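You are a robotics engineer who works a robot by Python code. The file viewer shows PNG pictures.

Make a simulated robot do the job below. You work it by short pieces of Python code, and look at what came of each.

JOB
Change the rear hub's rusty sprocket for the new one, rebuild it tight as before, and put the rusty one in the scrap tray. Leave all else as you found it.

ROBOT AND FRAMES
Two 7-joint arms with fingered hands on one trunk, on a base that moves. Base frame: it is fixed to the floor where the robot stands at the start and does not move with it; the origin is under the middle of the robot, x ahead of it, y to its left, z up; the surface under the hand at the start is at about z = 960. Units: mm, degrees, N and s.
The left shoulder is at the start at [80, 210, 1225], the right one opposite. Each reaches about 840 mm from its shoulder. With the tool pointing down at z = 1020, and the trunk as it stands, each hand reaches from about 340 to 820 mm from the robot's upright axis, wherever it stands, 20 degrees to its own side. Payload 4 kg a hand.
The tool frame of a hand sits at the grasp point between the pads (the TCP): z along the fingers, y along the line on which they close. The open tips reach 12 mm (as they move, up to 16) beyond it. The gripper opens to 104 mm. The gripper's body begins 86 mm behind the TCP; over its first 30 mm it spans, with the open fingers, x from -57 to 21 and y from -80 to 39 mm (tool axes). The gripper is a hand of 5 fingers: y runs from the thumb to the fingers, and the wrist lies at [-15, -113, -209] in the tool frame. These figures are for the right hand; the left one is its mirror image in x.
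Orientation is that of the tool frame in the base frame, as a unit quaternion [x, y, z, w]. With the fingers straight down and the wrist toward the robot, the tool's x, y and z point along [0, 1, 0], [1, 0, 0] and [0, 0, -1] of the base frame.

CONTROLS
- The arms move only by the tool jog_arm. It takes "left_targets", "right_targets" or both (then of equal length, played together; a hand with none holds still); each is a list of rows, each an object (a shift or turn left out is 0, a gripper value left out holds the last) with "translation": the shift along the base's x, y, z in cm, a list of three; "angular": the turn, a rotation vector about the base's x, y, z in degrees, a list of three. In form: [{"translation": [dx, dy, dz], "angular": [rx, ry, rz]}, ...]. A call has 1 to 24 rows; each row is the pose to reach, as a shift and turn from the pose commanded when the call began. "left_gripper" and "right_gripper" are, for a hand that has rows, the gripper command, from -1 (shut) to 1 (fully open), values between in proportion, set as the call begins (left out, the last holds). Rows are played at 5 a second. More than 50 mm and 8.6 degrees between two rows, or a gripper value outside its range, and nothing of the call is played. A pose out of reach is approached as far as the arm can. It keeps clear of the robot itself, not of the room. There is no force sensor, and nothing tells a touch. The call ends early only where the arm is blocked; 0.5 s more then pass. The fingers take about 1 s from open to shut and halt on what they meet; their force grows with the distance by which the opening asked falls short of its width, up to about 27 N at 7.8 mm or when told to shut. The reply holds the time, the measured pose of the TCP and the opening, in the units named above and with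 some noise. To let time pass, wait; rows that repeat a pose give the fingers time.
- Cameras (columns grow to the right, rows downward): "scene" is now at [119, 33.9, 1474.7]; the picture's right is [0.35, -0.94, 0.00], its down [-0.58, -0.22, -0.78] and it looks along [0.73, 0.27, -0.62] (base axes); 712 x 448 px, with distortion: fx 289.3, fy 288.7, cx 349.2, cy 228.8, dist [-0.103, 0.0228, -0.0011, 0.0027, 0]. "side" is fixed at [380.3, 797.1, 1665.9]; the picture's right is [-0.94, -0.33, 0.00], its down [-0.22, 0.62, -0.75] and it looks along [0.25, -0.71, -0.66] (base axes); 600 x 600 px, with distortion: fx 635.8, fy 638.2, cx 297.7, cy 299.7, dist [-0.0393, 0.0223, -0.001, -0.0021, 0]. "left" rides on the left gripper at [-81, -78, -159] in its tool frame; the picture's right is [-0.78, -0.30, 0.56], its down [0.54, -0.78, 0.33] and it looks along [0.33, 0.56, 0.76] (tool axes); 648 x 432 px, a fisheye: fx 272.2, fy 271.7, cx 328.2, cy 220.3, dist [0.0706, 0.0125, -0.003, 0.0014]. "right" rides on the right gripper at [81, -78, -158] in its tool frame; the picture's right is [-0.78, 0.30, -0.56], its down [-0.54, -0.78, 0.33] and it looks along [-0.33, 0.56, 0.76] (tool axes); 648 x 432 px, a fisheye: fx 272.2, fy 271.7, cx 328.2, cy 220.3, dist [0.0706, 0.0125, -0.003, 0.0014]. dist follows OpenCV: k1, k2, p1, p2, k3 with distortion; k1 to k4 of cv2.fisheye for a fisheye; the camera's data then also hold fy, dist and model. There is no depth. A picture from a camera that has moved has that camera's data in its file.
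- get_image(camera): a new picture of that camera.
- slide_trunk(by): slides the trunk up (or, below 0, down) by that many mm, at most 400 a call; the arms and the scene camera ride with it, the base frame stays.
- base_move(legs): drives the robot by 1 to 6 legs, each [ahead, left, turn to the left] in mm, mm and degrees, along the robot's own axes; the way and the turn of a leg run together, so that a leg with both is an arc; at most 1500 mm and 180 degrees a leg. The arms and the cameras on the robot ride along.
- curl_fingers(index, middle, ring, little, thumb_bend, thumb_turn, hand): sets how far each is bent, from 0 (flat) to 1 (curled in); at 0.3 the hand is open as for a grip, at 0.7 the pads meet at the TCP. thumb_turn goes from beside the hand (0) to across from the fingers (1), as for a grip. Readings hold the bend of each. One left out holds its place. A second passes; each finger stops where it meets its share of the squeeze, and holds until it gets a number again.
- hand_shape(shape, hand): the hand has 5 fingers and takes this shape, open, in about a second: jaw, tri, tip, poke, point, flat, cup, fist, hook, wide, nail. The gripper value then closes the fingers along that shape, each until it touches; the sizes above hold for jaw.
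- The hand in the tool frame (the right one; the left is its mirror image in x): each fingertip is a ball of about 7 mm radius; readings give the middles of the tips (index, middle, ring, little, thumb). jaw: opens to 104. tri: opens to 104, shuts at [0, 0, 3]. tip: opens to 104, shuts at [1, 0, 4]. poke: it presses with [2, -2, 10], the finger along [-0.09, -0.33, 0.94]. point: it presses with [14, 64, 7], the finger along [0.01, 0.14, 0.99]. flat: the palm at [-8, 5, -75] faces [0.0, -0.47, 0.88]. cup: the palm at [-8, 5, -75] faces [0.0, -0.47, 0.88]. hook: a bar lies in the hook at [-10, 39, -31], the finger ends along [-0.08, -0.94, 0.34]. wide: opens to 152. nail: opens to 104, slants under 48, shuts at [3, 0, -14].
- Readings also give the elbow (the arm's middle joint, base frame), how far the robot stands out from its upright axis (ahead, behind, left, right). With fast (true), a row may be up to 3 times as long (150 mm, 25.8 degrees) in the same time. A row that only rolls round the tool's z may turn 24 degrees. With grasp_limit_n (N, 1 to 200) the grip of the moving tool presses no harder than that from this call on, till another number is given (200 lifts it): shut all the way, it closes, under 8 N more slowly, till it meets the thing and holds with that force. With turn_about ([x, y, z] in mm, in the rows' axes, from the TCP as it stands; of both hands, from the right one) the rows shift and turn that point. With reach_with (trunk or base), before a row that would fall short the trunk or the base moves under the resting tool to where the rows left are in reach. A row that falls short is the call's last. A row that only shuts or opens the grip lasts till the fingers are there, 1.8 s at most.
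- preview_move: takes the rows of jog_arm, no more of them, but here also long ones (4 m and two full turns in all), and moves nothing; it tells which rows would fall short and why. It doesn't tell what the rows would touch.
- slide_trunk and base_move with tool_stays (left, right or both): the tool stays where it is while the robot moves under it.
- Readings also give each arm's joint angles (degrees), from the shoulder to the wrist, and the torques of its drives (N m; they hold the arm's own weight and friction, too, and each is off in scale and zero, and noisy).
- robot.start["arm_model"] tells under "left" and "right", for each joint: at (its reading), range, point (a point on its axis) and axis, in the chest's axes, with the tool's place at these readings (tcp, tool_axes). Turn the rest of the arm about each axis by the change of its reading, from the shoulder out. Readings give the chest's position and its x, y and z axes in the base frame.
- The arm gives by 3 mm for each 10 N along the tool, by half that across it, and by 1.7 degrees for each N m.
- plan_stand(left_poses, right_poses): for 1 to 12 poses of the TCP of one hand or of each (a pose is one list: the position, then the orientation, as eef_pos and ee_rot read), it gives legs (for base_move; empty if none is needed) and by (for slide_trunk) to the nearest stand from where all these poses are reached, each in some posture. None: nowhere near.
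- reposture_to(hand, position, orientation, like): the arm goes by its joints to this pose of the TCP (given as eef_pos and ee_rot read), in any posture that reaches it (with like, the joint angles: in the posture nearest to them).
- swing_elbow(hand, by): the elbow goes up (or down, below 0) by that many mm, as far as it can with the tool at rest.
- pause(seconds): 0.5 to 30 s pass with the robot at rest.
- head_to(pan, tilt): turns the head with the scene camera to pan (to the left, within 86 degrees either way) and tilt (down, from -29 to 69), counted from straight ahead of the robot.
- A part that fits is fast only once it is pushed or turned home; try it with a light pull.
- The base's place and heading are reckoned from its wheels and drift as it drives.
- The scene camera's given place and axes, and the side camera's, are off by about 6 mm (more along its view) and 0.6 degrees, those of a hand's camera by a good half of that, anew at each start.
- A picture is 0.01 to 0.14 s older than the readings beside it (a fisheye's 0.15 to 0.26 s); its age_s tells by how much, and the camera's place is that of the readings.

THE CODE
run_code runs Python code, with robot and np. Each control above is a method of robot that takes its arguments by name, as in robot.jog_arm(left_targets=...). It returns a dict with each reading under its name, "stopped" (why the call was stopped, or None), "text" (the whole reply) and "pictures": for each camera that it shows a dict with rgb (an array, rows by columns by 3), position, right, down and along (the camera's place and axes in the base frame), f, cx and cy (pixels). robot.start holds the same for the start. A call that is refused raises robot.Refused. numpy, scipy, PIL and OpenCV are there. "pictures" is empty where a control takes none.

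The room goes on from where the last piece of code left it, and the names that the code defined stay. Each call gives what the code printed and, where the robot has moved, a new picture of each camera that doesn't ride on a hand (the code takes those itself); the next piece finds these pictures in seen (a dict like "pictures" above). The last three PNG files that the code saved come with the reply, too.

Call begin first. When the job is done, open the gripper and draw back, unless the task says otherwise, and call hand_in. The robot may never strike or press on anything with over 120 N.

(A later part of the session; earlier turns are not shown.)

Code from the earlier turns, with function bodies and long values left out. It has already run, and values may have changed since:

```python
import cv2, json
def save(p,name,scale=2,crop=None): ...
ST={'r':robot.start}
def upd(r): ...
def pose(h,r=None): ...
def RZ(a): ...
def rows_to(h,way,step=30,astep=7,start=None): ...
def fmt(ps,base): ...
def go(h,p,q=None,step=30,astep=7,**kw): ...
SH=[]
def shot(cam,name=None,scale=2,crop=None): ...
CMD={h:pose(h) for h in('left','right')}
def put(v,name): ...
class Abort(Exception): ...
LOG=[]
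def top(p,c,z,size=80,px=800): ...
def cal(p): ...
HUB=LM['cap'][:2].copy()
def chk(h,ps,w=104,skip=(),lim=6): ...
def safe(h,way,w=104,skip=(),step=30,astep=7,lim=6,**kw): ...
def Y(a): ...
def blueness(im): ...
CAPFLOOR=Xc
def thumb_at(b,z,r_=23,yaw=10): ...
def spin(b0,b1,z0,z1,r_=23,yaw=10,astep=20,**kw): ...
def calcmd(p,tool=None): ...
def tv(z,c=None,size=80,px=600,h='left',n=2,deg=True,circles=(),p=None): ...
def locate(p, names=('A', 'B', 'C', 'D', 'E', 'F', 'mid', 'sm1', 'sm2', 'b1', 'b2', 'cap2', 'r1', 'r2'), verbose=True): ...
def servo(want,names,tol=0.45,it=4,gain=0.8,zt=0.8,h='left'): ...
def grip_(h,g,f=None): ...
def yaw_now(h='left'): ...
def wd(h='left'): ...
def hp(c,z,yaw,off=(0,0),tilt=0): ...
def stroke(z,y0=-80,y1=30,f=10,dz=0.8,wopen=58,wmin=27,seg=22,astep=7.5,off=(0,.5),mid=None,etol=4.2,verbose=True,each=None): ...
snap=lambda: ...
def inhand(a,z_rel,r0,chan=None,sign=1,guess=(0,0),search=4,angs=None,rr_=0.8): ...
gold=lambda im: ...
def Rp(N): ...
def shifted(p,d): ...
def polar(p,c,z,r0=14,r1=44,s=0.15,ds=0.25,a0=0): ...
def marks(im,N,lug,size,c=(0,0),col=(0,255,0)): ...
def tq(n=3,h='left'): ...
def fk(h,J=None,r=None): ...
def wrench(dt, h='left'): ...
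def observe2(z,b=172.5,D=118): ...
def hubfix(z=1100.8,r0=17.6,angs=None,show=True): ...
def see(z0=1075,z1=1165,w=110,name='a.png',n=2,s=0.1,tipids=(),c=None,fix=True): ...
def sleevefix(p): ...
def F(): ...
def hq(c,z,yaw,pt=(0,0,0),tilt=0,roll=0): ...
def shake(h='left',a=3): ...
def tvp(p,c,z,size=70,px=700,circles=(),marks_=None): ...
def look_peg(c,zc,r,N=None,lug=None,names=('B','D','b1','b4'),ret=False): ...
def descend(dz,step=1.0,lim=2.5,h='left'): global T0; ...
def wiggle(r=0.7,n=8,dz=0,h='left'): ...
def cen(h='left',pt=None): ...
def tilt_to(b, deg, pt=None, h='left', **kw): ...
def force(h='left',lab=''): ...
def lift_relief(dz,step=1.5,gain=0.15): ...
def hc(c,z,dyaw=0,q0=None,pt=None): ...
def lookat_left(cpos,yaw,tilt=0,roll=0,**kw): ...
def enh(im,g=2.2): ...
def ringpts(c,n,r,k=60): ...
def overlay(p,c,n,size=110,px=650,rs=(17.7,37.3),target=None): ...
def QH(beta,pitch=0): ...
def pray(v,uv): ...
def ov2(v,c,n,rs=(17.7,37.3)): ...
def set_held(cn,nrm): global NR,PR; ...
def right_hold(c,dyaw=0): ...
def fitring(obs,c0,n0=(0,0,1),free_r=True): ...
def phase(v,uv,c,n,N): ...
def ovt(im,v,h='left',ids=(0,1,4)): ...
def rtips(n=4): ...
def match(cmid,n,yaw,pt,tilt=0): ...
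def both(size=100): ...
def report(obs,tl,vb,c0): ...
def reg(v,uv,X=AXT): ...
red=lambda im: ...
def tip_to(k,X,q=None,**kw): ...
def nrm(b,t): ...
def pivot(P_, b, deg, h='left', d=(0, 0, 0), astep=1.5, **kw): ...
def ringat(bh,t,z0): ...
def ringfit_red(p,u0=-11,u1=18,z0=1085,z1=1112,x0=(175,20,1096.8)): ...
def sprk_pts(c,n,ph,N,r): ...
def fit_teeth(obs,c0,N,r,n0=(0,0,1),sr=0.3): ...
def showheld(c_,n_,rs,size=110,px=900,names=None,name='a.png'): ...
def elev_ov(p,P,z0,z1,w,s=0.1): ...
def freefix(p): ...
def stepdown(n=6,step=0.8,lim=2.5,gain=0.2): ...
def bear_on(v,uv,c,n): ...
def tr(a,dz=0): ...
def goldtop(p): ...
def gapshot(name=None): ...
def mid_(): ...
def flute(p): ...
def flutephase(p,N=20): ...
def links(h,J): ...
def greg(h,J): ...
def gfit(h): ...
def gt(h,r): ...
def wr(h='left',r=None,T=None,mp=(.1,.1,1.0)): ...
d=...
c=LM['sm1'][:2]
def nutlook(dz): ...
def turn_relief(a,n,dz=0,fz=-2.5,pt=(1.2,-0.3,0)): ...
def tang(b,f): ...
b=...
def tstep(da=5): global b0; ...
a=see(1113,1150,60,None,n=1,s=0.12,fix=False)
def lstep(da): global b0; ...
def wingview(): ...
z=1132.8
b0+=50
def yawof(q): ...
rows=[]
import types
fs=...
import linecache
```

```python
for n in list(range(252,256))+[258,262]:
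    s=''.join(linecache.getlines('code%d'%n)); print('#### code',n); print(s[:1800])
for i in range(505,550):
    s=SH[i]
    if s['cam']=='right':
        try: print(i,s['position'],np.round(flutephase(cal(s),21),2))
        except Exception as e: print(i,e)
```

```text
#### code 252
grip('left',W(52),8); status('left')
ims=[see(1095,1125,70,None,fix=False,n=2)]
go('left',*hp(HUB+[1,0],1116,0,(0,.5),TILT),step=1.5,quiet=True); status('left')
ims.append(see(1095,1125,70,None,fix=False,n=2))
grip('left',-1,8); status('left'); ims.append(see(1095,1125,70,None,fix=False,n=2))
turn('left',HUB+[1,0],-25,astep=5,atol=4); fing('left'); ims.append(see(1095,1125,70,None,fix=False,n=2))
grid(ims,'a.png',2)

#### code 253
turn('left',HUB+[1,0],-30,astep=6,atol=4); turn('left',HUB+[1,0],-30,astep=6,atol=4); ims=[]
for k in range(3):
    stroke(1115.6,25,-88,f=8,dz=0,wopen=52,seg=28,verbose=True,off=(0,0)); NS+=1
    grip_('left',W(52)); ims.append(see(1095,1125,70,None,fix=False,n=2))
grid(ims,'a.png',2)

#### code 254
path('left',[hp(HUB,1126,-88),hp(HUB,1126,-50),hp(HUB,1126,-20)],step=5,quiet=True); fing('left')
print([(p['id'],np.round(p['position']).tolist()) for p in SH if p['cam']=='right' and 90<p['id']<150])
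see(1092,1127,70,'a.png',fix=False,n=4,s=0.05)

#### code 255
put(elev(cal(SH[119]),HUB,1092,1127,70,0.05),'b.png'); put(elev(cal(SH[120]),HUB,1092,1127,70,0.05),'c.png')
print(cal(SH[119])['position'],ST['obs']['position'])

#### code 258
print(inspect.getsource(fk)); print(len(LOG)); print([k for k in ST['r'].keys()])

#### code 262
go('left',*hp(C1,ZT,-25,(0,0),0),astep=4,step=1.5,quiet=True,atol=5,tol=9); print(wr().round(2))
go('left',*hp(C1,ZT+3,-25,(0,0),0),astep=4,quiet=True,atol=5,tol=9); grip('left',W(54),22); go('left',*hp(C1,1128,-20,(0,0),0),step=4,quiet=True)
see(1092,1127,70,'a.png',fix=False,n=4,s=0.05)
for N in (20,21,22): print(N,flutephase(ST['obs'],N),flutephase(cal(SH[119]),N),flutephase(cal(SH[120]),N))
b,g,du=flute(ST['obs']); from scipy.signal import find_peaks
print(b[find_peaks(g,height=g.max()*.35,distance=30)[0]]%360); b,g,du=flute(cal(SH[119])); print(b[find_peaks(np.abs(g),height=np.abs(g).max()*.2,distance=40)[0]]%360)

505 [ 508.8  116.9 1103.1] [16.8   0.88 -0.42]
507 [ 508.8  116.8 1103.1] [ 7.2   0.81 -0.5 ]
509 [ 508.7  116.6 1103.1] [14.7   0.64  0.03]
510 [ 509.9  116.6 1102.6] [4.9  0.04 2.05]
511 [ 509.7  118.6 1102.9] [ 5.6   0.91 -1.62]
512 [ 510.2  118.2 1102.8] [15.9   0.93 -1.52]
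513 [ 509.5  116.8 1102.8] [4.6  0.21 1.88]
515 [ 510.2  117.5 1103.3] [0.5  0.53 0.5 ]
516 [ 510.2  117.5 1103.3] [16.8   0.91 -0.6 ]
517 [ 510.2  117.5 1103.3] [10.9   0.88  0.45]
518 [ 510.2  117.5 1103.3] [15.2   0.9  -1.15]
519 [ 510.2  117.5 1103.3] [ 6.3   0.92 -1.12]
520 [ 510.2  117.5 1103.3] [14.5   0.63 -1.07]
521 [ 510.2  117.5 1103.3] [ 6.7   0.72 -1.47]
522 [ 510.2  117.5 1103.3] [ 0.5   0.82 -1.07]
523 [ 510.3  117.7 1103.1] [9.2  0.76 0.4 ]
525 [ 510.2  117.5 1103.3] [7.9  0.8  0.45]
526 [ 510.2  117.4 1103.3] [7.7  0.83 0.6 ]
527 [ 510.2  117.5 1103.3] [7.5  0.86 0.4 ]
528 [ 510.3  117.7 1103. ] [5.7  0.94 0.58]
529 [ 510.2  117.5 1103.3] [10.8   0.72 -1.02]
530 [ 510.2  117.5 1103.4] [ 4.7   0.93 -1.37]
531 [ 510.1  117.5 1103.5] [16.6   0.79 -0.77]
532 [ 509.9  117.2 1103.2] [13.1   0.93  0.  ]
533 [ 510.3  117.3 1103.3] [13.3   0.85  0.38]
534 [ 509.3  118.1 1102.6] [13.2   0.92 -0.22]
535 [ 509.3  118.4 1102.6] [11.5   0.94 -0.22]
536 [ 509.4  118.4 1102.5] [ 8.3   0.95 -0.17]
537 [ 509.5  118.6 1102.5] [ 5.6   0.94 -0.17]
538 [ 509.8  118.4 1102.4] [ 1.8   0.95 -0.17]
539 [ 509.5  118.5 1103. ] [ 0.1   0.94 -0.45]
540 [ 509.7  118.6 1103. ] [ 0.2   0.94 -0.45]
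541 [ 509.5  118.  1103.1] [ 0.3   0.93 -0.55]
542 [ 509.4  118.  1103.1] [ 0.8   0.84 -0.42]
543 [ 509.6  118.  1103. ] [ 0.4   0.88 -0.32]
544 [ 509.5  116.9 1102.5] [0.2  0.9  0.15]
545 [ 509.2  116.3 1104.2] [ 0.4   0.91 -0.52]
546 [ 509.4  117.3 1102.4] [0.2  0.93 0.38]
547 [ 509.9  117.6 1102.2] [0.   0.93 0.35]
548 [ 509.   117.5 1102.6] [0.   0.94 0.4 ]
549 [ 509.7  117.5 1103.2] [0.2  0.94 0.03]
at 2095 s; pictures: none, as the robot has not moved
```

```python
safe('left',[(CMD['left'][0]+[0,0,50],Y(10)),(np.array([500,380,1230.]),Y(0))],w=78,skip=('hub2',))
upd(robot.pause(seconds=0.5))
see(1060,1155,130,'a.png',n=3,s=0.1,fix=False); NUTDONE=ST['obs']
print(ST['r']['text'])
print(CMD['right'][0],CMD['right'][1].as_matrix())
print({k:v for k,v in robot.start.items() if k not in ('pictures','arm_model','text')})
```

```text
left t 2097.9 pos [ 499.3  379.8 1227.6] err [-0.7 -0.2 -2.4] aerr [ 0.08 -0.08  0.32] w 79.2 J [66.1, 95.5, -46.0, 84.5, 79.2, -98.7, 15.7] stopped None
shot 649 right [ 510.1  119.  1122.2]
t: 2098.4
left_eef_pos: [499.5, 379.6, 1227.6]
left_ee_rot: [0.705, 0.709, 0.001, 0.0]
left_width: 79.2
left_shape: tip
left_bend: [0.4, 0.93, 0.95, 0.96, 0.4, 0.99]
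left_fingertips: [[-0.1, 45.9, 3.8], [8.7, -4.8, -46.7], [25.5, -6.9, -54.4], [36.9, -8.3, -62.5], [0.2, -46.8, 3.7]]
left_joint angles: [66.1, 95.5, -46.0, 84.5, 79.2, -98.7, 15.7]
left_joint torques: [0.16, 18.42, 6.15, 0.45, -0.25, 1.03, 0.01]
left_elbow: [185.9, 489.4, 1227.5]
right_eef_pos: [705.1, 143.9, 1109.7]
right_ee_rot: [0.418, 0.758, 0.439, 0.241]
right_width: 15.6
right_shape: tri
right_bend: [0.64, 0.64, 0.95, 0.96, 0.63, 1.0]
right_fingertips: [[9.0, 14.4, 4.2], [-8.4, 13.7, 3.7], [-25.4, -6.6, -55.3], [-35.7, -7.9, -61.5], [-0.3, -15.4, 2.0]]
right_joint angles: [-12.6, 48.8, -26.1, 64.3, -3.5, -12.7, 22.8]
right_joint torques: [-0.73, 13.72, 0.69, 6.52, 0.1, 1.01, 0.07]
right_elbow: [292.0, -172.7, 1004.5]
trunk travel left (down, up): [-587.0, 253.0]
robot x, y, heading: [-0.6, 0.5, 0.2]
stands out: [730.0, 270.0, 556.0, 285.0]
chest position: [3.0, 1.8, 1214.0]
chest axes: [[1.0, 0.0, -0.0028], [0.0, 1.0, -0.0015], [0.0028, 0.0015, 1.0]]
head pan, tilt: [20.7, 38.3]
[ 702.32  142.27 1110.55] [[-0.53  0.42  0.73]
 [ 0.85  0.26  0.46]
 [ 0.    0.87 -0.5 ]]
{'stopped': None, 't': 0.0, 'left_eef_pos': [414.7, 424.0, 1218.8], 'left_ee_rot': [0.707, 0.707, -0.001, 0.0], 'left_width': 103.5, 'left_shape': 'jaw', 'left_bend': [0.3, 0.3, 0.3, 0.3, 0.3, 0.97], 'left_fingertips': [[-6.2, 57.7, 3.2], [11.1, 59.0, 3.8], [28.1, 59.6, -0.2], [43.3, 57.4, -18.8], [-0.3, -58.7, 2.7]], 'left_joint angles': [71.0, 81.5, -28.1, 95.2, 72.3, -115.4, 7.3], 'left_joint torques': [0.16, 18.38, 4.45, 1.34, -0.07, 1.09, -0.01], 'left_elbow': [165.8, 493.7, 1164.9], 'right_eef_pos': [592.5, -14.6, 1199.0], 'right_ee_rot': [0.707, 0.707, -0.001, -0.001], 'right_width': 103.6, 'right_shape': 'jaw', 'right_bend': [0.3, 0.3, 0.3, 0.3, 0.3, 0.97], 'right_fingertips': [[5.0, 57.8, 2.8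], [-10.7, 59.2, 3.3], [-28.7, 59.0, 0.5], [-42.9, 56.4, -18.6], [0.2, -58.2, 1.5]], 'right_joint angles': [-4.3, 84.5, -33.4, 69.3, 23.2, -111.0, 35.8], 'right_joint torques': [-0.1, 14.55, 1.46, 2.94, -0.18, 0.55, 0.05], 'right_elbow': [378.6, -200.1, 1178.3], 'trunk travel left (down, up)': [-600.0, 240.0], 'robot x, y, heading': [-0.6, 0.5, 0.2], 'stands out': [668.0, 270.0, 555.0, 278.0], 'chest position': [4.3, 1.5, 1225.1], 'chest axes': [[1.0, 0.0, -0.0027], [0.0, 1.0, -0.0014], [0.0027, 0.0014, 1.0]], 'head pan, tilt': [20.6, 38.3]}
at 2098 s; pictures: scene, side, a.png
```

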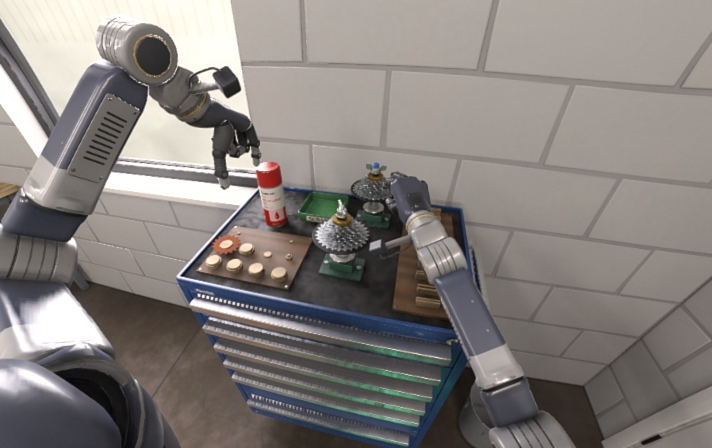

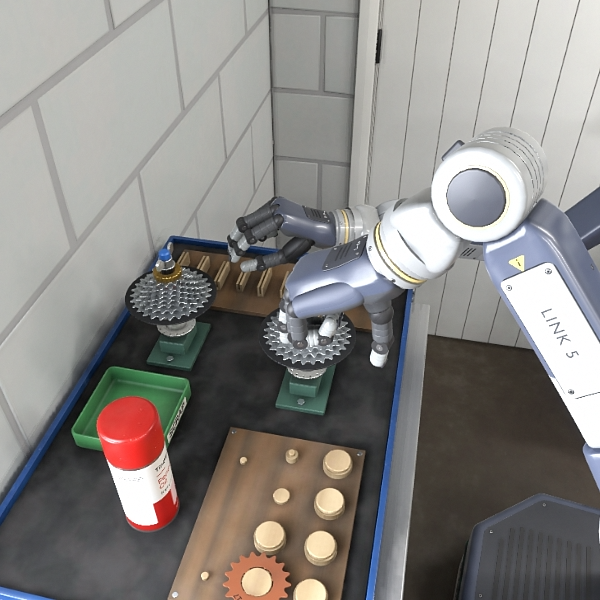

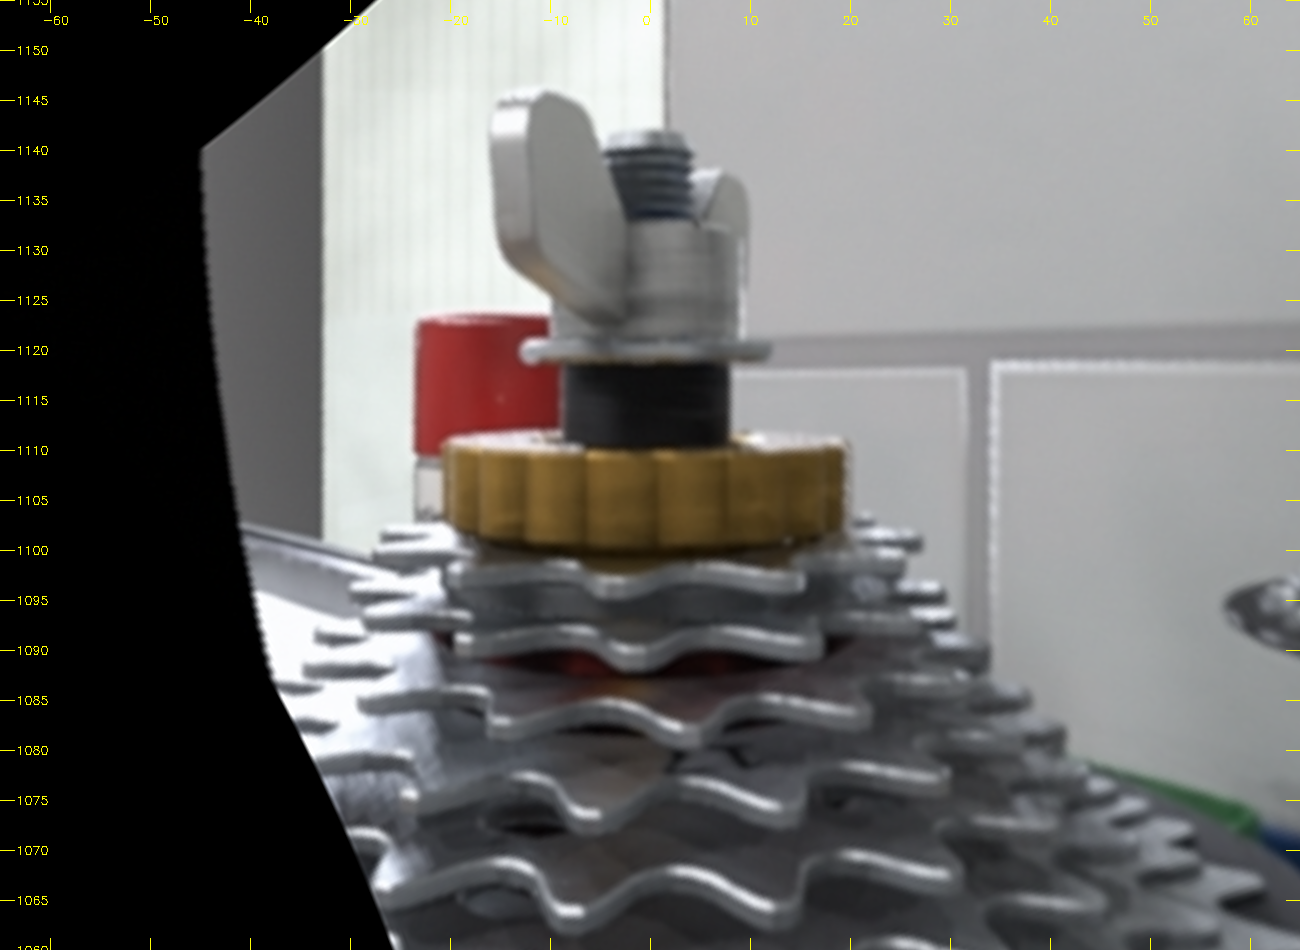

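```python
ROBS=(CMD['right'][0].copy(),CMD['right'][1]); ROBSJ=ST['r']['right_joint angles']
p0,q0=CMD['right']
way=[(p0+[0,-20,120],q0),(np.array([620,-40,1260.]),q0),(np.array([500,-200,1230.]),Y(0)),(np.array([400,-250,1200.]),Y(0))]
print(chk('right',rows_to('right',way,8,3),15,(),6))
print(robot.preview_move(right_targets=fmt(way,CMD['right']))['text'])
safe('right',way,w=15)
print(ST['r']['stands out'],ST['r']['right_elbow'])
```

```text
{'can': np.float64(274.529986754765), 'far0': np.float64(52.629870087945505), 'far1': np.float64(59.48173831807688), 'far2': np.float64(58.74297155375443), 'hub0': np.float64(55.029590064474974), 'hub1': np.float64(57.44563654594978), 'hub2': np.float64(63.02609946169471), 'pegA': np.float64(221.24195721513058), 'pegB': np.float64(270.1953515984394), 'pegC': np.float64(322.1096748516393), 'pegD': np.float64(375.81358513720323), 'pegE': np.float64(328.81994302166936), 'pegF': np.float64(381.2836275055282), 'pegmid': np.float64(290.6590997847689), 'pegstep': np.float64(239.49849773950558), 'nut': np.float64(242.43313779887868), 'rusty': np.float64(361.2137049048394), 'wall': np.float64(162.07109706271874)}
every row is in reach
right fingertips at the last pose, as now bent (base frame): [[414.0, -241.0, 1196.0], [414.0, -258.0, 1196.0], [393.0, -275.0, 1255.0], [391.0, -286.0, 1262.0], [385.0, -250.0, 1198.0]]
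right t 2105.3 pos [ 399.9 -250.4 1201.5] err [-0.1 -0.4  1.5] aerr [ 0.08 -0.08  0.16] w 15.6 J [66.6, 95.2, -43.1, 116.5, 86.9, -105.4, 47.1] stopped None
[556.0, 270.0, 556.0, 563.0] [184.4, -493.6, 1235.7]
at 2105 s; pictures: scene, side
```

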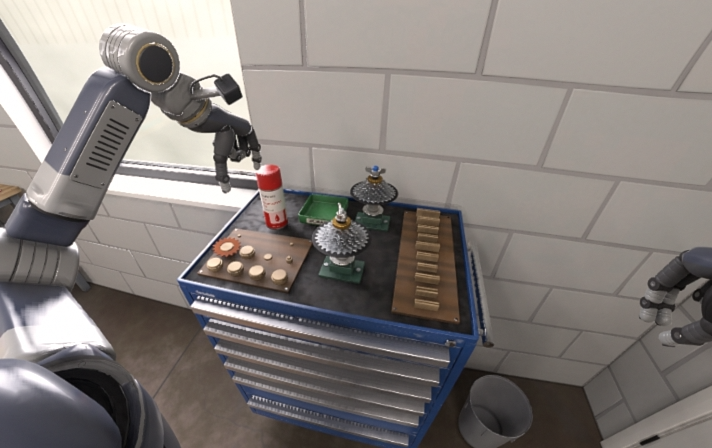

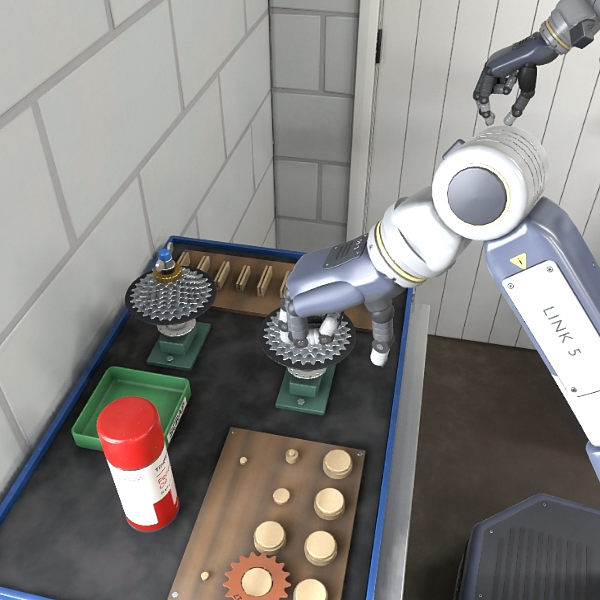

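```python
REF0=shot('scene'); SIDE0=shot('side')
safe('left',[(np.array([400,170,1230.]),Y(0))],w=78)
upd(robot.head_to(pan=86,tilt=40)); a=shot('scene')
upd(robot.head_to(pan=-86,tilt=35)); b=shot('scene')
upd(robot.head_to(pan=86,tilt=10)); c=shot('scene')
upd(robot.head_to(pan=50,tilt=60)); d=shot('scene')
put(np.concatenate([np.concatenate([a['rgb'],b['rgb']],1),np.concatenate([c['rgb'],d['rgb']],1)],0),'a.png')
print(CAPFLOOR); print([(s['id'],s['cam'],np.round(s['position']).tolist(),np.round(s['along'],2).tolist()) for s in SH[30:72]])
```

```text
shot 650 scene [ 118.3   32.5 1472.3]
shot 651 side [ 380.3  797.1 1665.9]
Traceback (most recent call last):
  File "code310", line 2, in <module>
    safe('left',[(np.array([400,170,1230.]),Y(0))],w=78)
    ~~~~^^^^^^^^^^^^^^^^^^^^^^^^^^^^^^^^^^^^^^^^^^^^^^^^
  File "code20", line 34, in safe
    chk(h,rows_to(h,way,8,3),w,skip,lim); return path(h,way,step,astep,**kw)
                                                 ~~~~^^^^^^^^^^^^^^^^^^^^^^^
  File "code3", line 41, in path
    def path(h,way,step=30,astep=7,**kw): return play(h,rows_to(h,way,step,astep),**kw)
                                                 ~~~~^^^^^^^^^^^^^^^^^^^^^^^^^^^^^^^^^^
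  File "code12", line 10, in play
    if 'every row is in reach' not in t: raise Abort('preview: '+t)
                                         ^^^^^^^^^^^^^^^^^^^^^^^^^^
Abort: preview: left hand would fall short: row 8 (row 8: the arm would meet the robot's body; short by 4.0 mm and 0.0 degrees; the last pose is in reach with the trunk moved by 50.0 mm; with reach_with the robot looks for a place from which the rows are in reach)
left fingertips at the last pose, as now bent (base frame): [[445.0, 170.0, 1225.0], [395.0, 179.0, 1276.0], [392.0, 195.0, 1284.0], [391.0, 206.0, 1291.0], [352.0, 170.0, 1226.0]]
at 2105 s; pictures: scene, side
```

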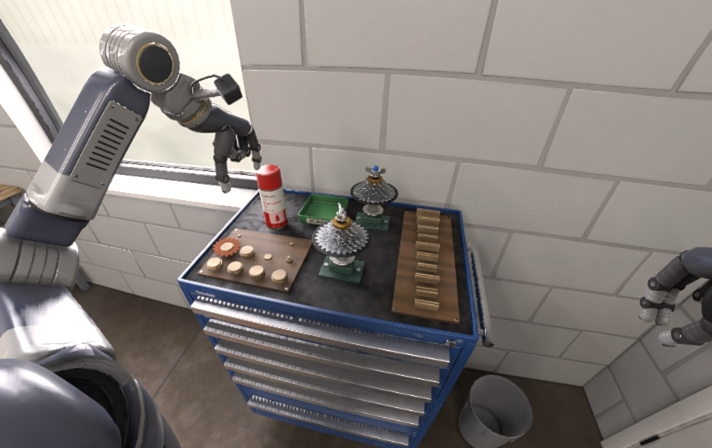

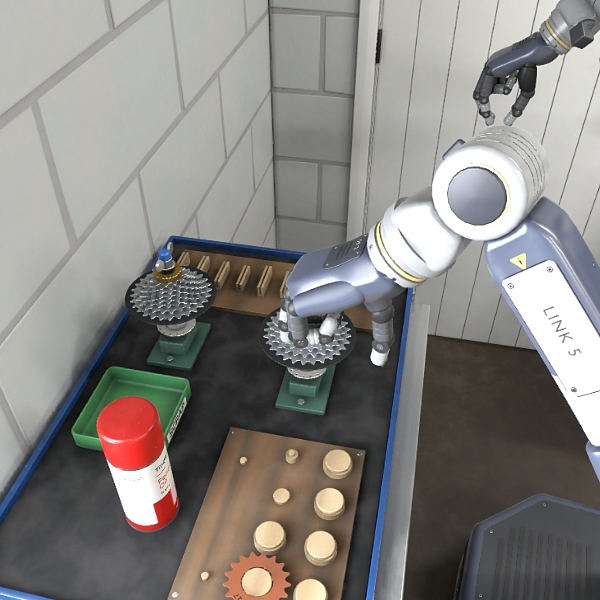

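```python
safe('left',[(np.array([450,270,1210.]),Y(0))],w=78)
upd(robot.head_to(pan=86,tilt=40)); a=shot('scene')
upd(robot.head_to(pan=-86,tilt=35)); b=shot('scene')
upd(robot.head_to(pan=86,tilt=10)); c=shot('scene')
upd(robot.head_to(pan=50,tilt=60)); d=shot('scene')
put(np.concatenate([np.concatenate([a['rgb'],b['rgb']],1),np.concatenate([c['rgb'],d['rgb']],1)],0),'a.png')
print(CAPFLOOR); print([(s['id'],s['cam'],np.round(s['position']).tolist(),np.round(s['along'],2).tolist()) for s in SH[30:72]])
```

```text
left t 2107.3 pos [ 449.5  270.  1209.7] err [-0.5  0.  -0.3] aerr [ 0.08 -0.08  0.32] w 79.2 J [65.2, 97.4, -49.0, 106.1, 83.6, -99.4, 39.7] stopped None
shot 652 scene [  39.4   89.4 1469.6]
shot 653 scene [  39.6  -92.6 1477.5]
shot 654 scene [  40.1   98.6 1520. ]
shot 655 scene [  77.6   53.3 1441.3]
[-337.45 1503.72    7.  ]
[(30, 'right', [494.0, 98.0, 1357.0], [0.62, -0.18, -0.76]), (31, 'right', [446.0, 159.0, 1371.0], [0.64, 0.1, -0.77]), (32, 'right', [448.0, 168.0, 1352.0], [0.63, 0.42, -0.65]), (33, 'right', [443.0, 144.0, 1290.0], [0.89, 0.05, -0.46]), (34, 'right', [444.0, 143.0, 1216.0], [0.94, -0.17, -0.31]), (35, 'right', [469.0, 168.0, 1134.0], [0.94, -0.33, 0.1]), (36, 'left', [485.0, 146.0, 1320.0], [0.6, 0.23, -0.76]), (37, 'right', [469.0, 168.0, 1134.0], [0.94, -0.33, 0.1]), (38, 'left', [487.0, 146.0, 1302.0], [0.61, 0.23, -0.76]), (39, 'right', [468.0, 168.0, 1134.0], [0.94, -0.33, 0.1]), (40, 'right', [469.0, 168.0, 1134.0], [0.94, -0.33, 0.1]), (41, 'left', [487.0, 145.0, 1301.0], [0.6, 0.23, -0.76]), (42, 'right', [468.0, 168.0, 1134.0], [0.94, -0.33, 0.1]), (43, 'right', [468.0, 168.0, 1134.0], [0.94, -0.33, 0.1]), (44, 'left', [486.0, 147.0, 1308.0], [0.61, 0.23, -0.76]), (45, 'right', [468.0, 168.0, 1134.0], [0.94, -0.33, 0.1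]), (46, 'side', [380.0, 797.0, 1666.0], [0.25, -0.71, -0.66]), (47, 'scene', [120.0, 33.0, 1488.0], [0.73, 0.28, -0.62]), (48, 'right', [468.0, 168.0, 1134.0], [0.94, -0.33, 0.1]), (49, 'right', [468.0, 168.0, 1134.0], [0.94, -0.33, 0.1]), (50, 'side', [380.0, 797.0, 1666.0], [0.25, -0.71, -0.66]), (51, 'side', [380.0, 797.0, 1666.0], [0.25, -0.71, -0.66]), (52, 'left', [485.0, 407.0, 1190.0], [0.64, -0.1, -0.76]), (53, 'right', [468.0, 168.0, 1134.0], [0.94, -0.33, 0.1]), (54, 'scene', [119.0, 34.0, 1485.0], [0.73, 0.27, -0.62]), (55, 'left', [518.0, 353.0, 1379.0], [0.64, 0.12, -0.76]), (56, 'left', [539.0, 479.0, 1380.0], [0.56, 0.33, -0.76]), (57, 'scene', [72.0, 68.0, 1464.0], [0.28, 0.5, -0.82]), (58, 'scene', [89.0, 22.0, 1448.0], [0.34, 0.12, -0.93]), (59, 'scene', [95.0, -33.0, 1458.0], [0.43, -0.25, -0.87]), (60, 'scene', [42.0, 83.0, 1471.0], [0.05, 0.64, -0.77]), (61, 'side', [380.0, 797.0, 1666.0], [0.25, -0.71, -0.66]), (62, 'left', [380.0, 586.0, 1278.0], [0.15, 0.63, -0.76]), (63, 'left', [380.0, 586.0, 1278.0], [0.15, 0.63, -0.76]), (64, 'right', [468.0, 168.0, 1134.0], [0.94, -0.33, 0.1]), (65, 'left', [510.0, 122.0, 1293.0], [0.51, 0.4, -0.76]), (66, 'left', [510.0, 122.0, 1292.0], [0.51, 0.4, -0.76]), (67, 'left', [575.0, 97.0, 1290.0], [0.19, 0.62, -0.76]), (68, 'right', [470.0, 165.0, 1133.0], [0.94, -0.33, 0.1]), (69, 'left', [529.0, 106.0, 1294.0], [0.5, 0.4, -0.76]), (70, 'left', [552.0, 96.0, 1293.0], [0.41, 0.5, -0.76]), (71, 'left', [573.0, 92.0, 1294.0], [0.32, 0.56, -0.76])]
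at 2117 s; pictures: scene, side, a.png
```

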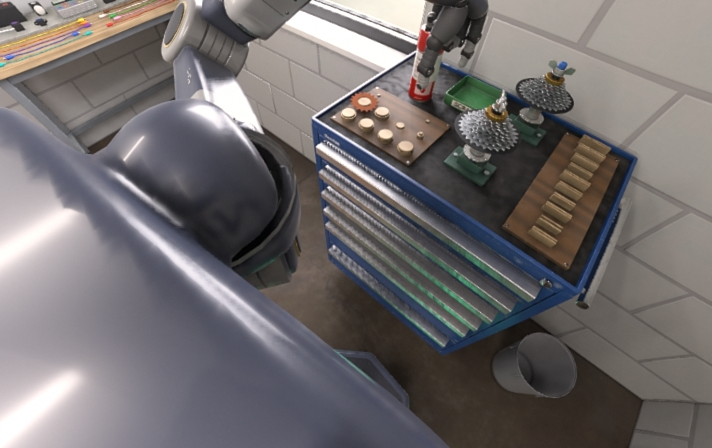

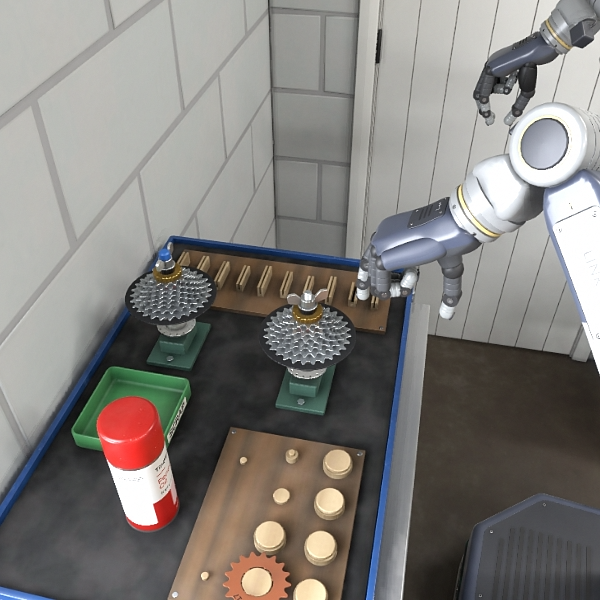

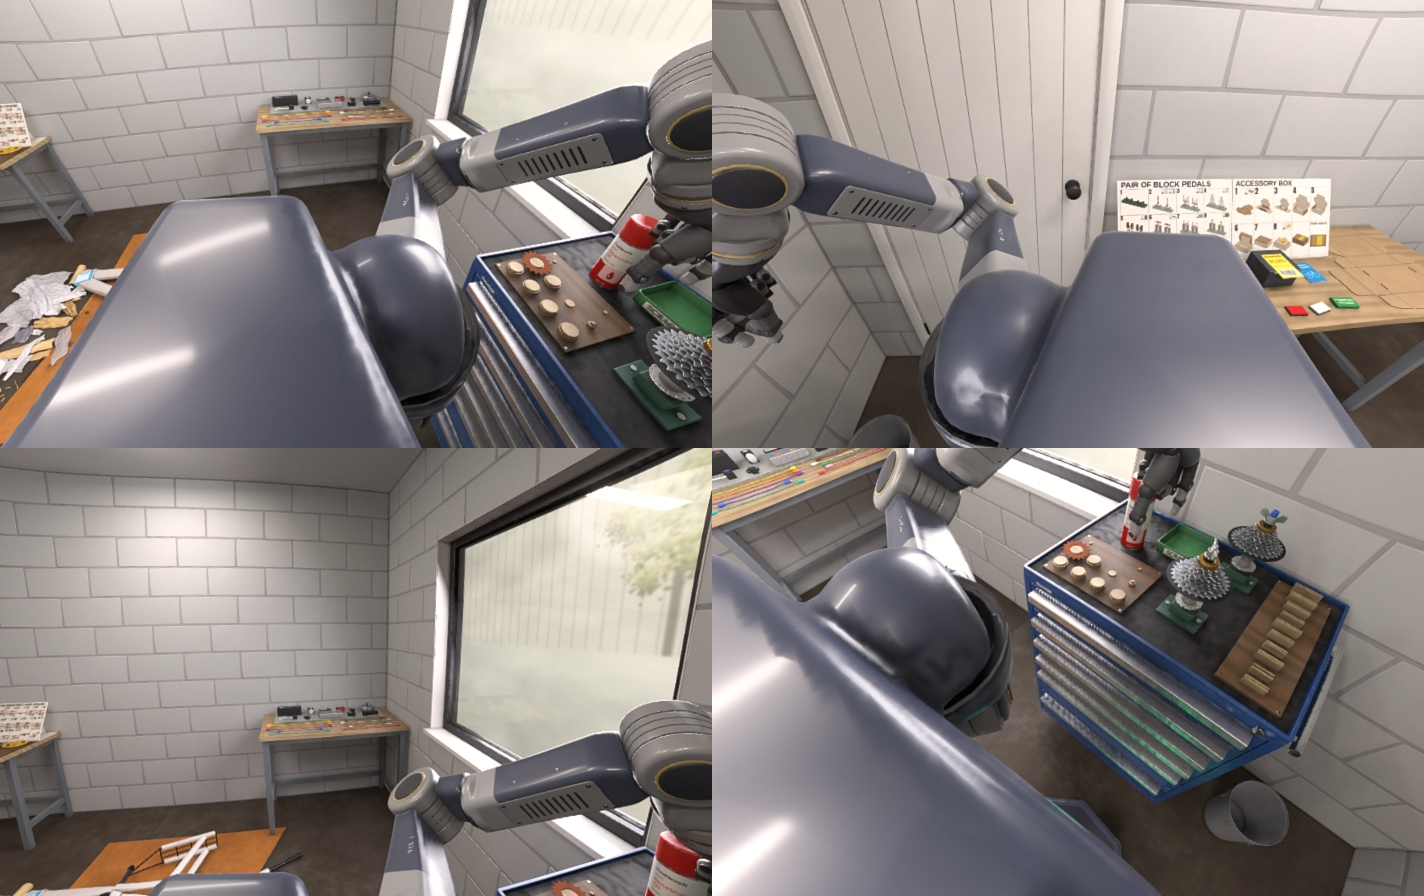

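```python
def floormap(p,c=(-200,1000),size=2400,px=1000,z=0):
    im=top(p,np.array(c,float),z,size,px).copy(); s=size/px
    for v in range(-3000,3001,200):
        r_=int(px/2-(v-c[0])/s); c_=int(px/2-(v-c[1])/s)
        if 0<=r_<px: cv2.line(im,(0,r_),(12,r_),(255,255,0),1); cv2.putText(im,'x%d'%v,(14,r_+4),0,0.4,(255,255,0),1)
        if 0<=c_<px: cv2.line(im,(c_,0),(c_,12),(255,255,0),1); cv2.putText(im,'y%d'%v,(c_-16,24),0,0.4,(255,255,0),1)
    return im
put(floormap(cal(SH[62])),'a.png'); save(SH[62],'b.png',2)
```

```text
at 2117 s; pictures: a.png, b.png
```

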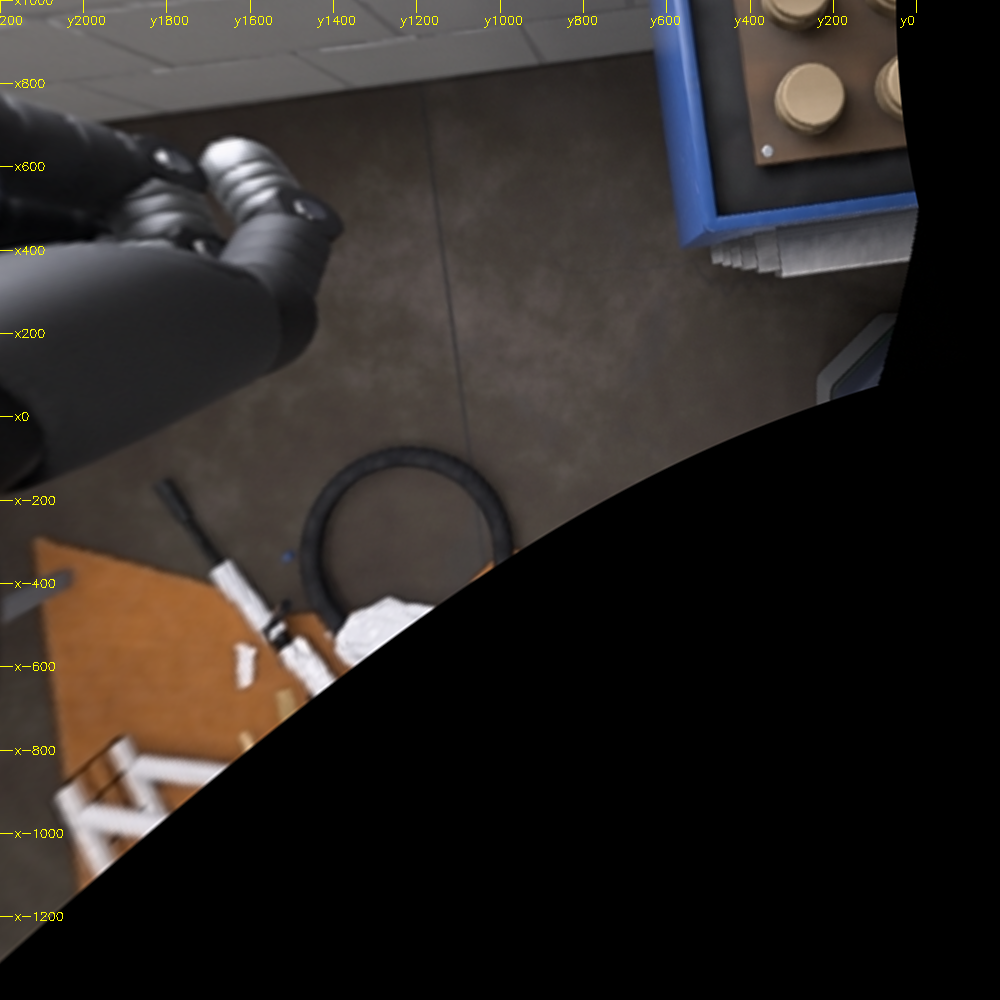

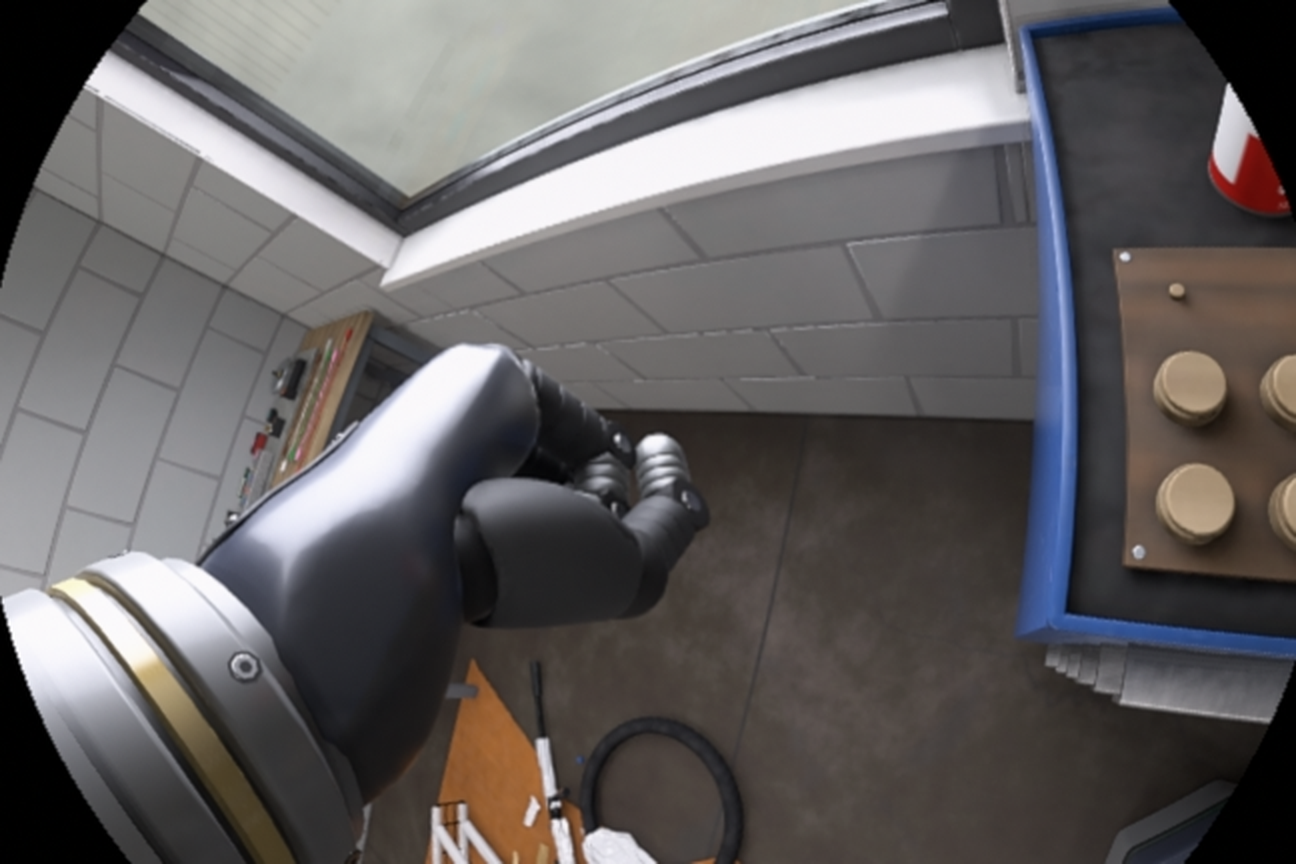

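```python
def bpose(): return np.array(ST['r']['robot x, y, heading'],float)
B0=bpose()
def bmove(legs,**kw):
    a=bpose(); r=upd(robot.base_move(legs=legs,**kw)); b=bpose(); R=RZ(b[2]-a[2])
    for h in ('left','right'):
        p,q=CMD[h]; CMD[h]=(np.r_[b[:2],0]+R.apply(p-np.r_[a[:2],0]),R*q)
    print('base',b,'stopped',r['stopped'],r['text'].split('t: ')[0][:300],'out',r['stands out'],'err',pose('left')[0]-CMD['left'][0],pose('right')[0]-CMD['right'][0])
    if r['stopped']: raise Abort('base stopped')
    return r
def trunk(by,**kw):
    r=upd(robot.slide_trunk(by=by,**kw))
    if not kw:
        for h in ('left','right'): CMD[h]=(CMD[h][0]+[0,0,by],CMD[h][1])
    print('trunk',r['trunk travel left (down, up)'],r['stopped'],r['text'].split('t: ')[0][:300],'err',pose('left')[0]-CMD['left'][0],pose('right')[0]-CMD['right'][0]); return r
trunk(90)
print(ST['r']['left_elbow'],ST['r']['right_elbow'])
upd(robot.head_to(pan=10,tilt=55))
bmove([[0,0,95]])
a=shot('scene'); put(floormap(cal(a)),'a.png')
```

```text
trunk [-688.0, 152.0] None  err [ 0.3  0.7 -1.7] [ 0.4 -0.8 -0.2]
[195.2, 489.6, 1336.7] [184.3, -492.1, 1327.6]
base [-3.  -0.7 96.7] stopped None  out [507.0, 270.0, 559.0, 564.0] err [ 1.48 -0.6  -2.3 ] [ 2.16 -0.48  0.5 ]
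shot 656 scene [ -25.8  105.2 1540.2]
Traceback (most recent call last):
  File "code313", line 19, in <module>
    a=shot('scene'); put(floormap(cal(a)),'a.png')
                                  ~~~^^^
  File "code18", line 14, in cal
    def cal(p): return adj(p,M[p['cam']]+D.get(p['id'],0))
                             ~^^^^^^^^^^
KeyError: 'scene'
at 2124 s; pictures: scene, side
```

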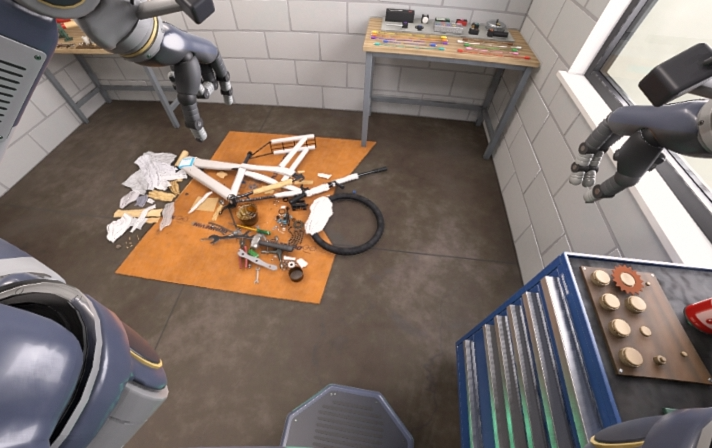

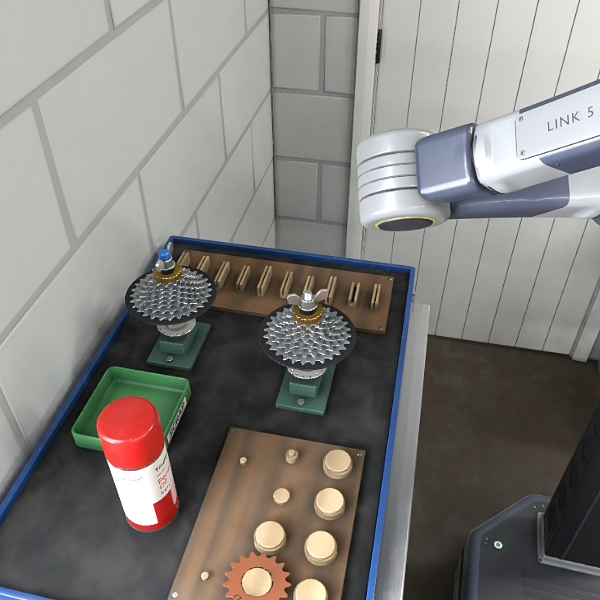

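```python
im=floormap(a,c=(0,1000),size=2400)
def px(P,c=(0,1000),size=2400,n=1000): return (int(n/2-(P[1]-c[1])/size*n),int(n/2-(P[0]-c[0])/size*n))
for P in [(0,0),(30,640),(300,1000),(330,1300),(230,1650)]: cv2.circle(im,px(P),int(290/2.4),(0,255,0),1)
cv2.drawMarker(im,px(CAPFLOOR),(255,0,0),0,14,1)
put(im,'a.png')
```

```text
at 2124 s; pictures: a.png
```

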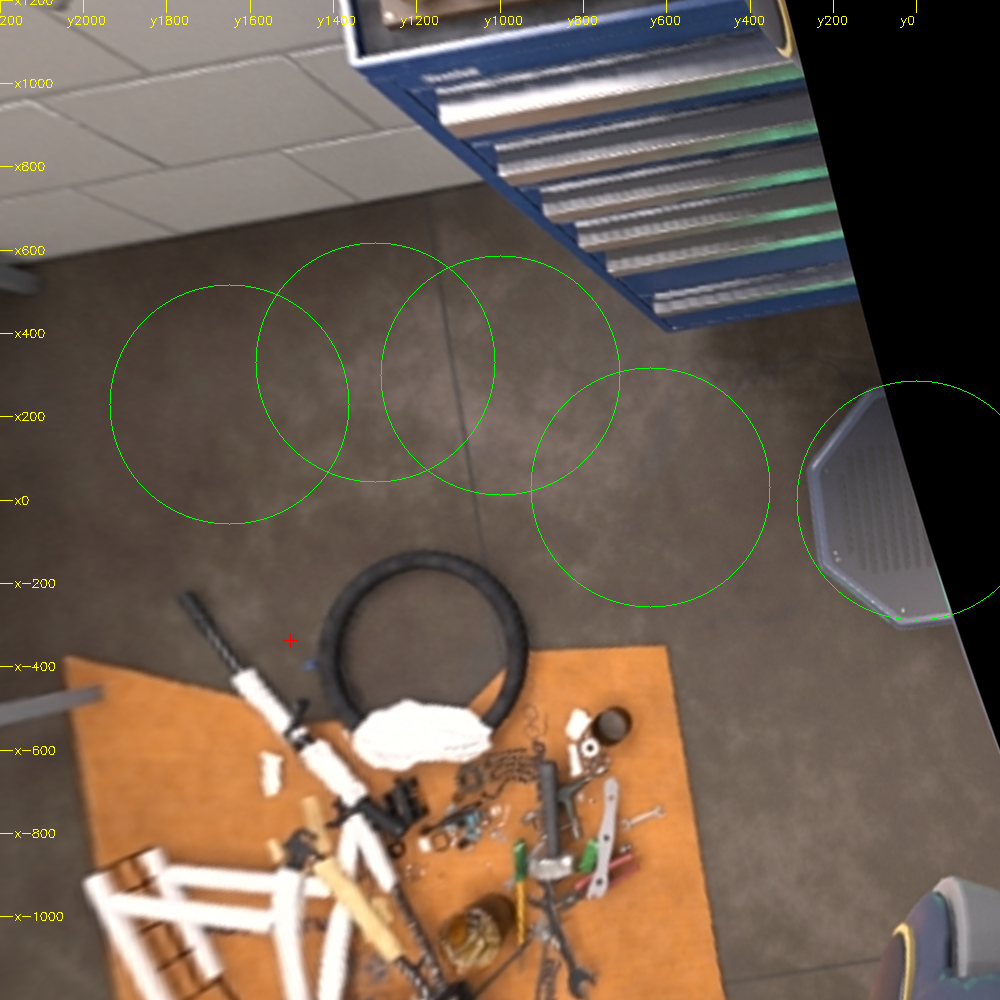

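```python
def leg_to(x,y,hd=None):
    b=bpose(); d=RZ(-b[2]).apply([x-b[0],y-b[1],0]); 
    return [float(d[0]),float(d[1]),0.0]
bmove([leg_to(-10,680)])
a=shot('scene'); im=floormap(a,c=(0,1000),size=2400)
for P in [bpose()[:2],(250,1000),(270,1300),(170,1580)]: cv2.circle(im,px(P),int(290/2.4),(0,255,0),1)
put(im,'a.png')
m=robot.start['arm_model']['left']; print(np.array(m['point']),m['range'])
```

```text
base [ -5.1 666.1  97. ] stopped None  out [508.0, 270.0, 559.0, 564.0] err [ 5.76  1.48 -1.6 ] [ 3.09 -0.14  0.7 ]
shot 657 scene [ -27.6  774.5 1540. ]
[[ 76.5 208.2  70.6]
 [ 76.6 208.3   0.6]
 [105.6 292.5 -12.5]
 [163.5 489.6 -60.5]
 [199.8 459.9  25.7]
 [292.3 436.2 206. ]
 [334.7 436.3 150.2]] [[-107.0, 107.0], [-66.0, 124.0], [-147.0, 147.0], [2.0, 147.0], [-164.0, 164.0], [-115.0, 115.0], [-172.0, 172.0]]
at 2128 s; pictures: scene, side, a.png
```

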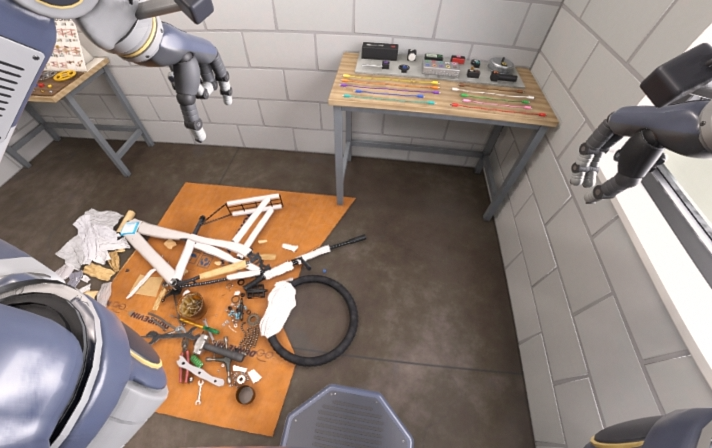

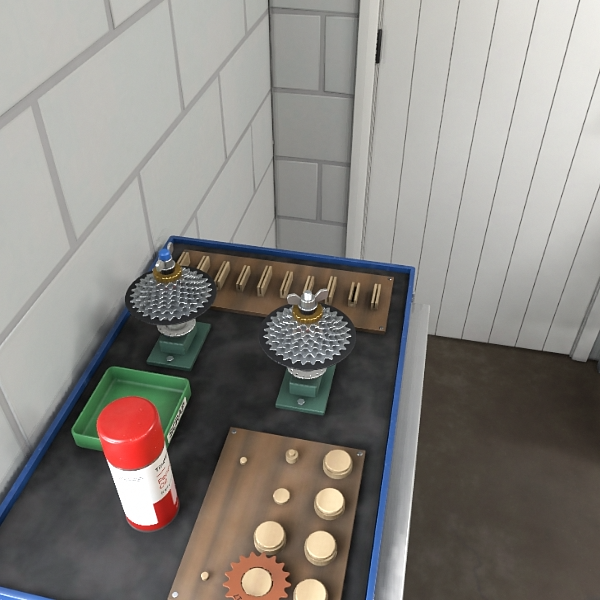

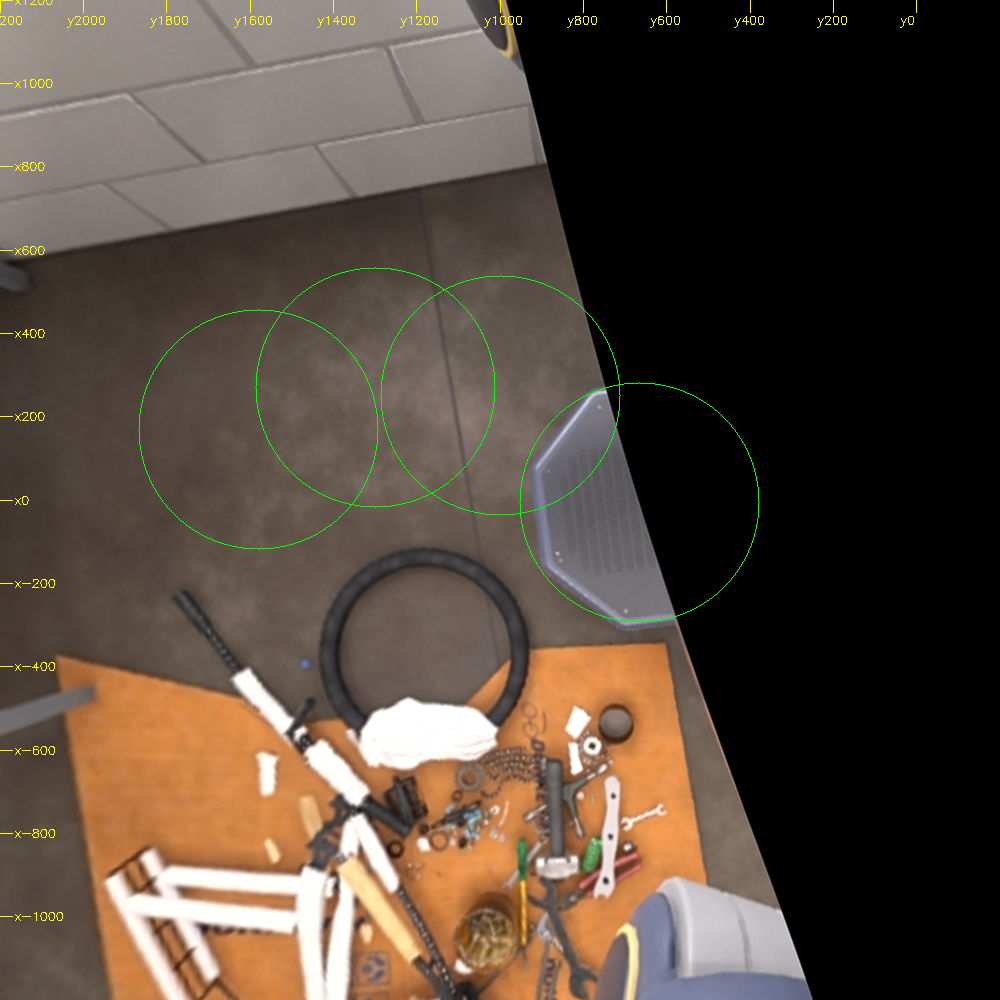

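```python
bmove([leg_to(55,745)]); bmove([[0,0,88]])
bmove([leg_to(250,1010)])
upd(robot.head_to(pan=-35,tilt=58))
a=shot('scene'); im=floormap(a,c=(0,1200),size=2400)
for P in [bpose()[:2],(260,1300),(170,1580)]: cv2.circle(im,px(P,c=(0,1200)),int(290/2.4),(0,255,0),1)
put(im,'a.png')
```

```text
base [ 54.6 743.6  96.8] stopped None  out [508.0, 270.0, 557.0, 566.0] err [ 2.1   1.76 -0.3 ] [2.7  4.56 0.2 ]
base [  56.1  746.1 -176.1] stopped None  out [507.0, 270.0, 559.0, 564.0] err [ 1.77 -2.38 -1.1 ] [ 1.53 -3.13  1.3 ]
base [ 256.7 1006.8 -176.5] stopped None  out [506.0, 270.0, 558.0, 565.0] err [3.54 2.69 0.3 ] [1.06 3.38 1.4 ]
shot 658 scene [ 162.  1045.6 1536.4]
at 2138 s; pictures: scene, side, a.png
```

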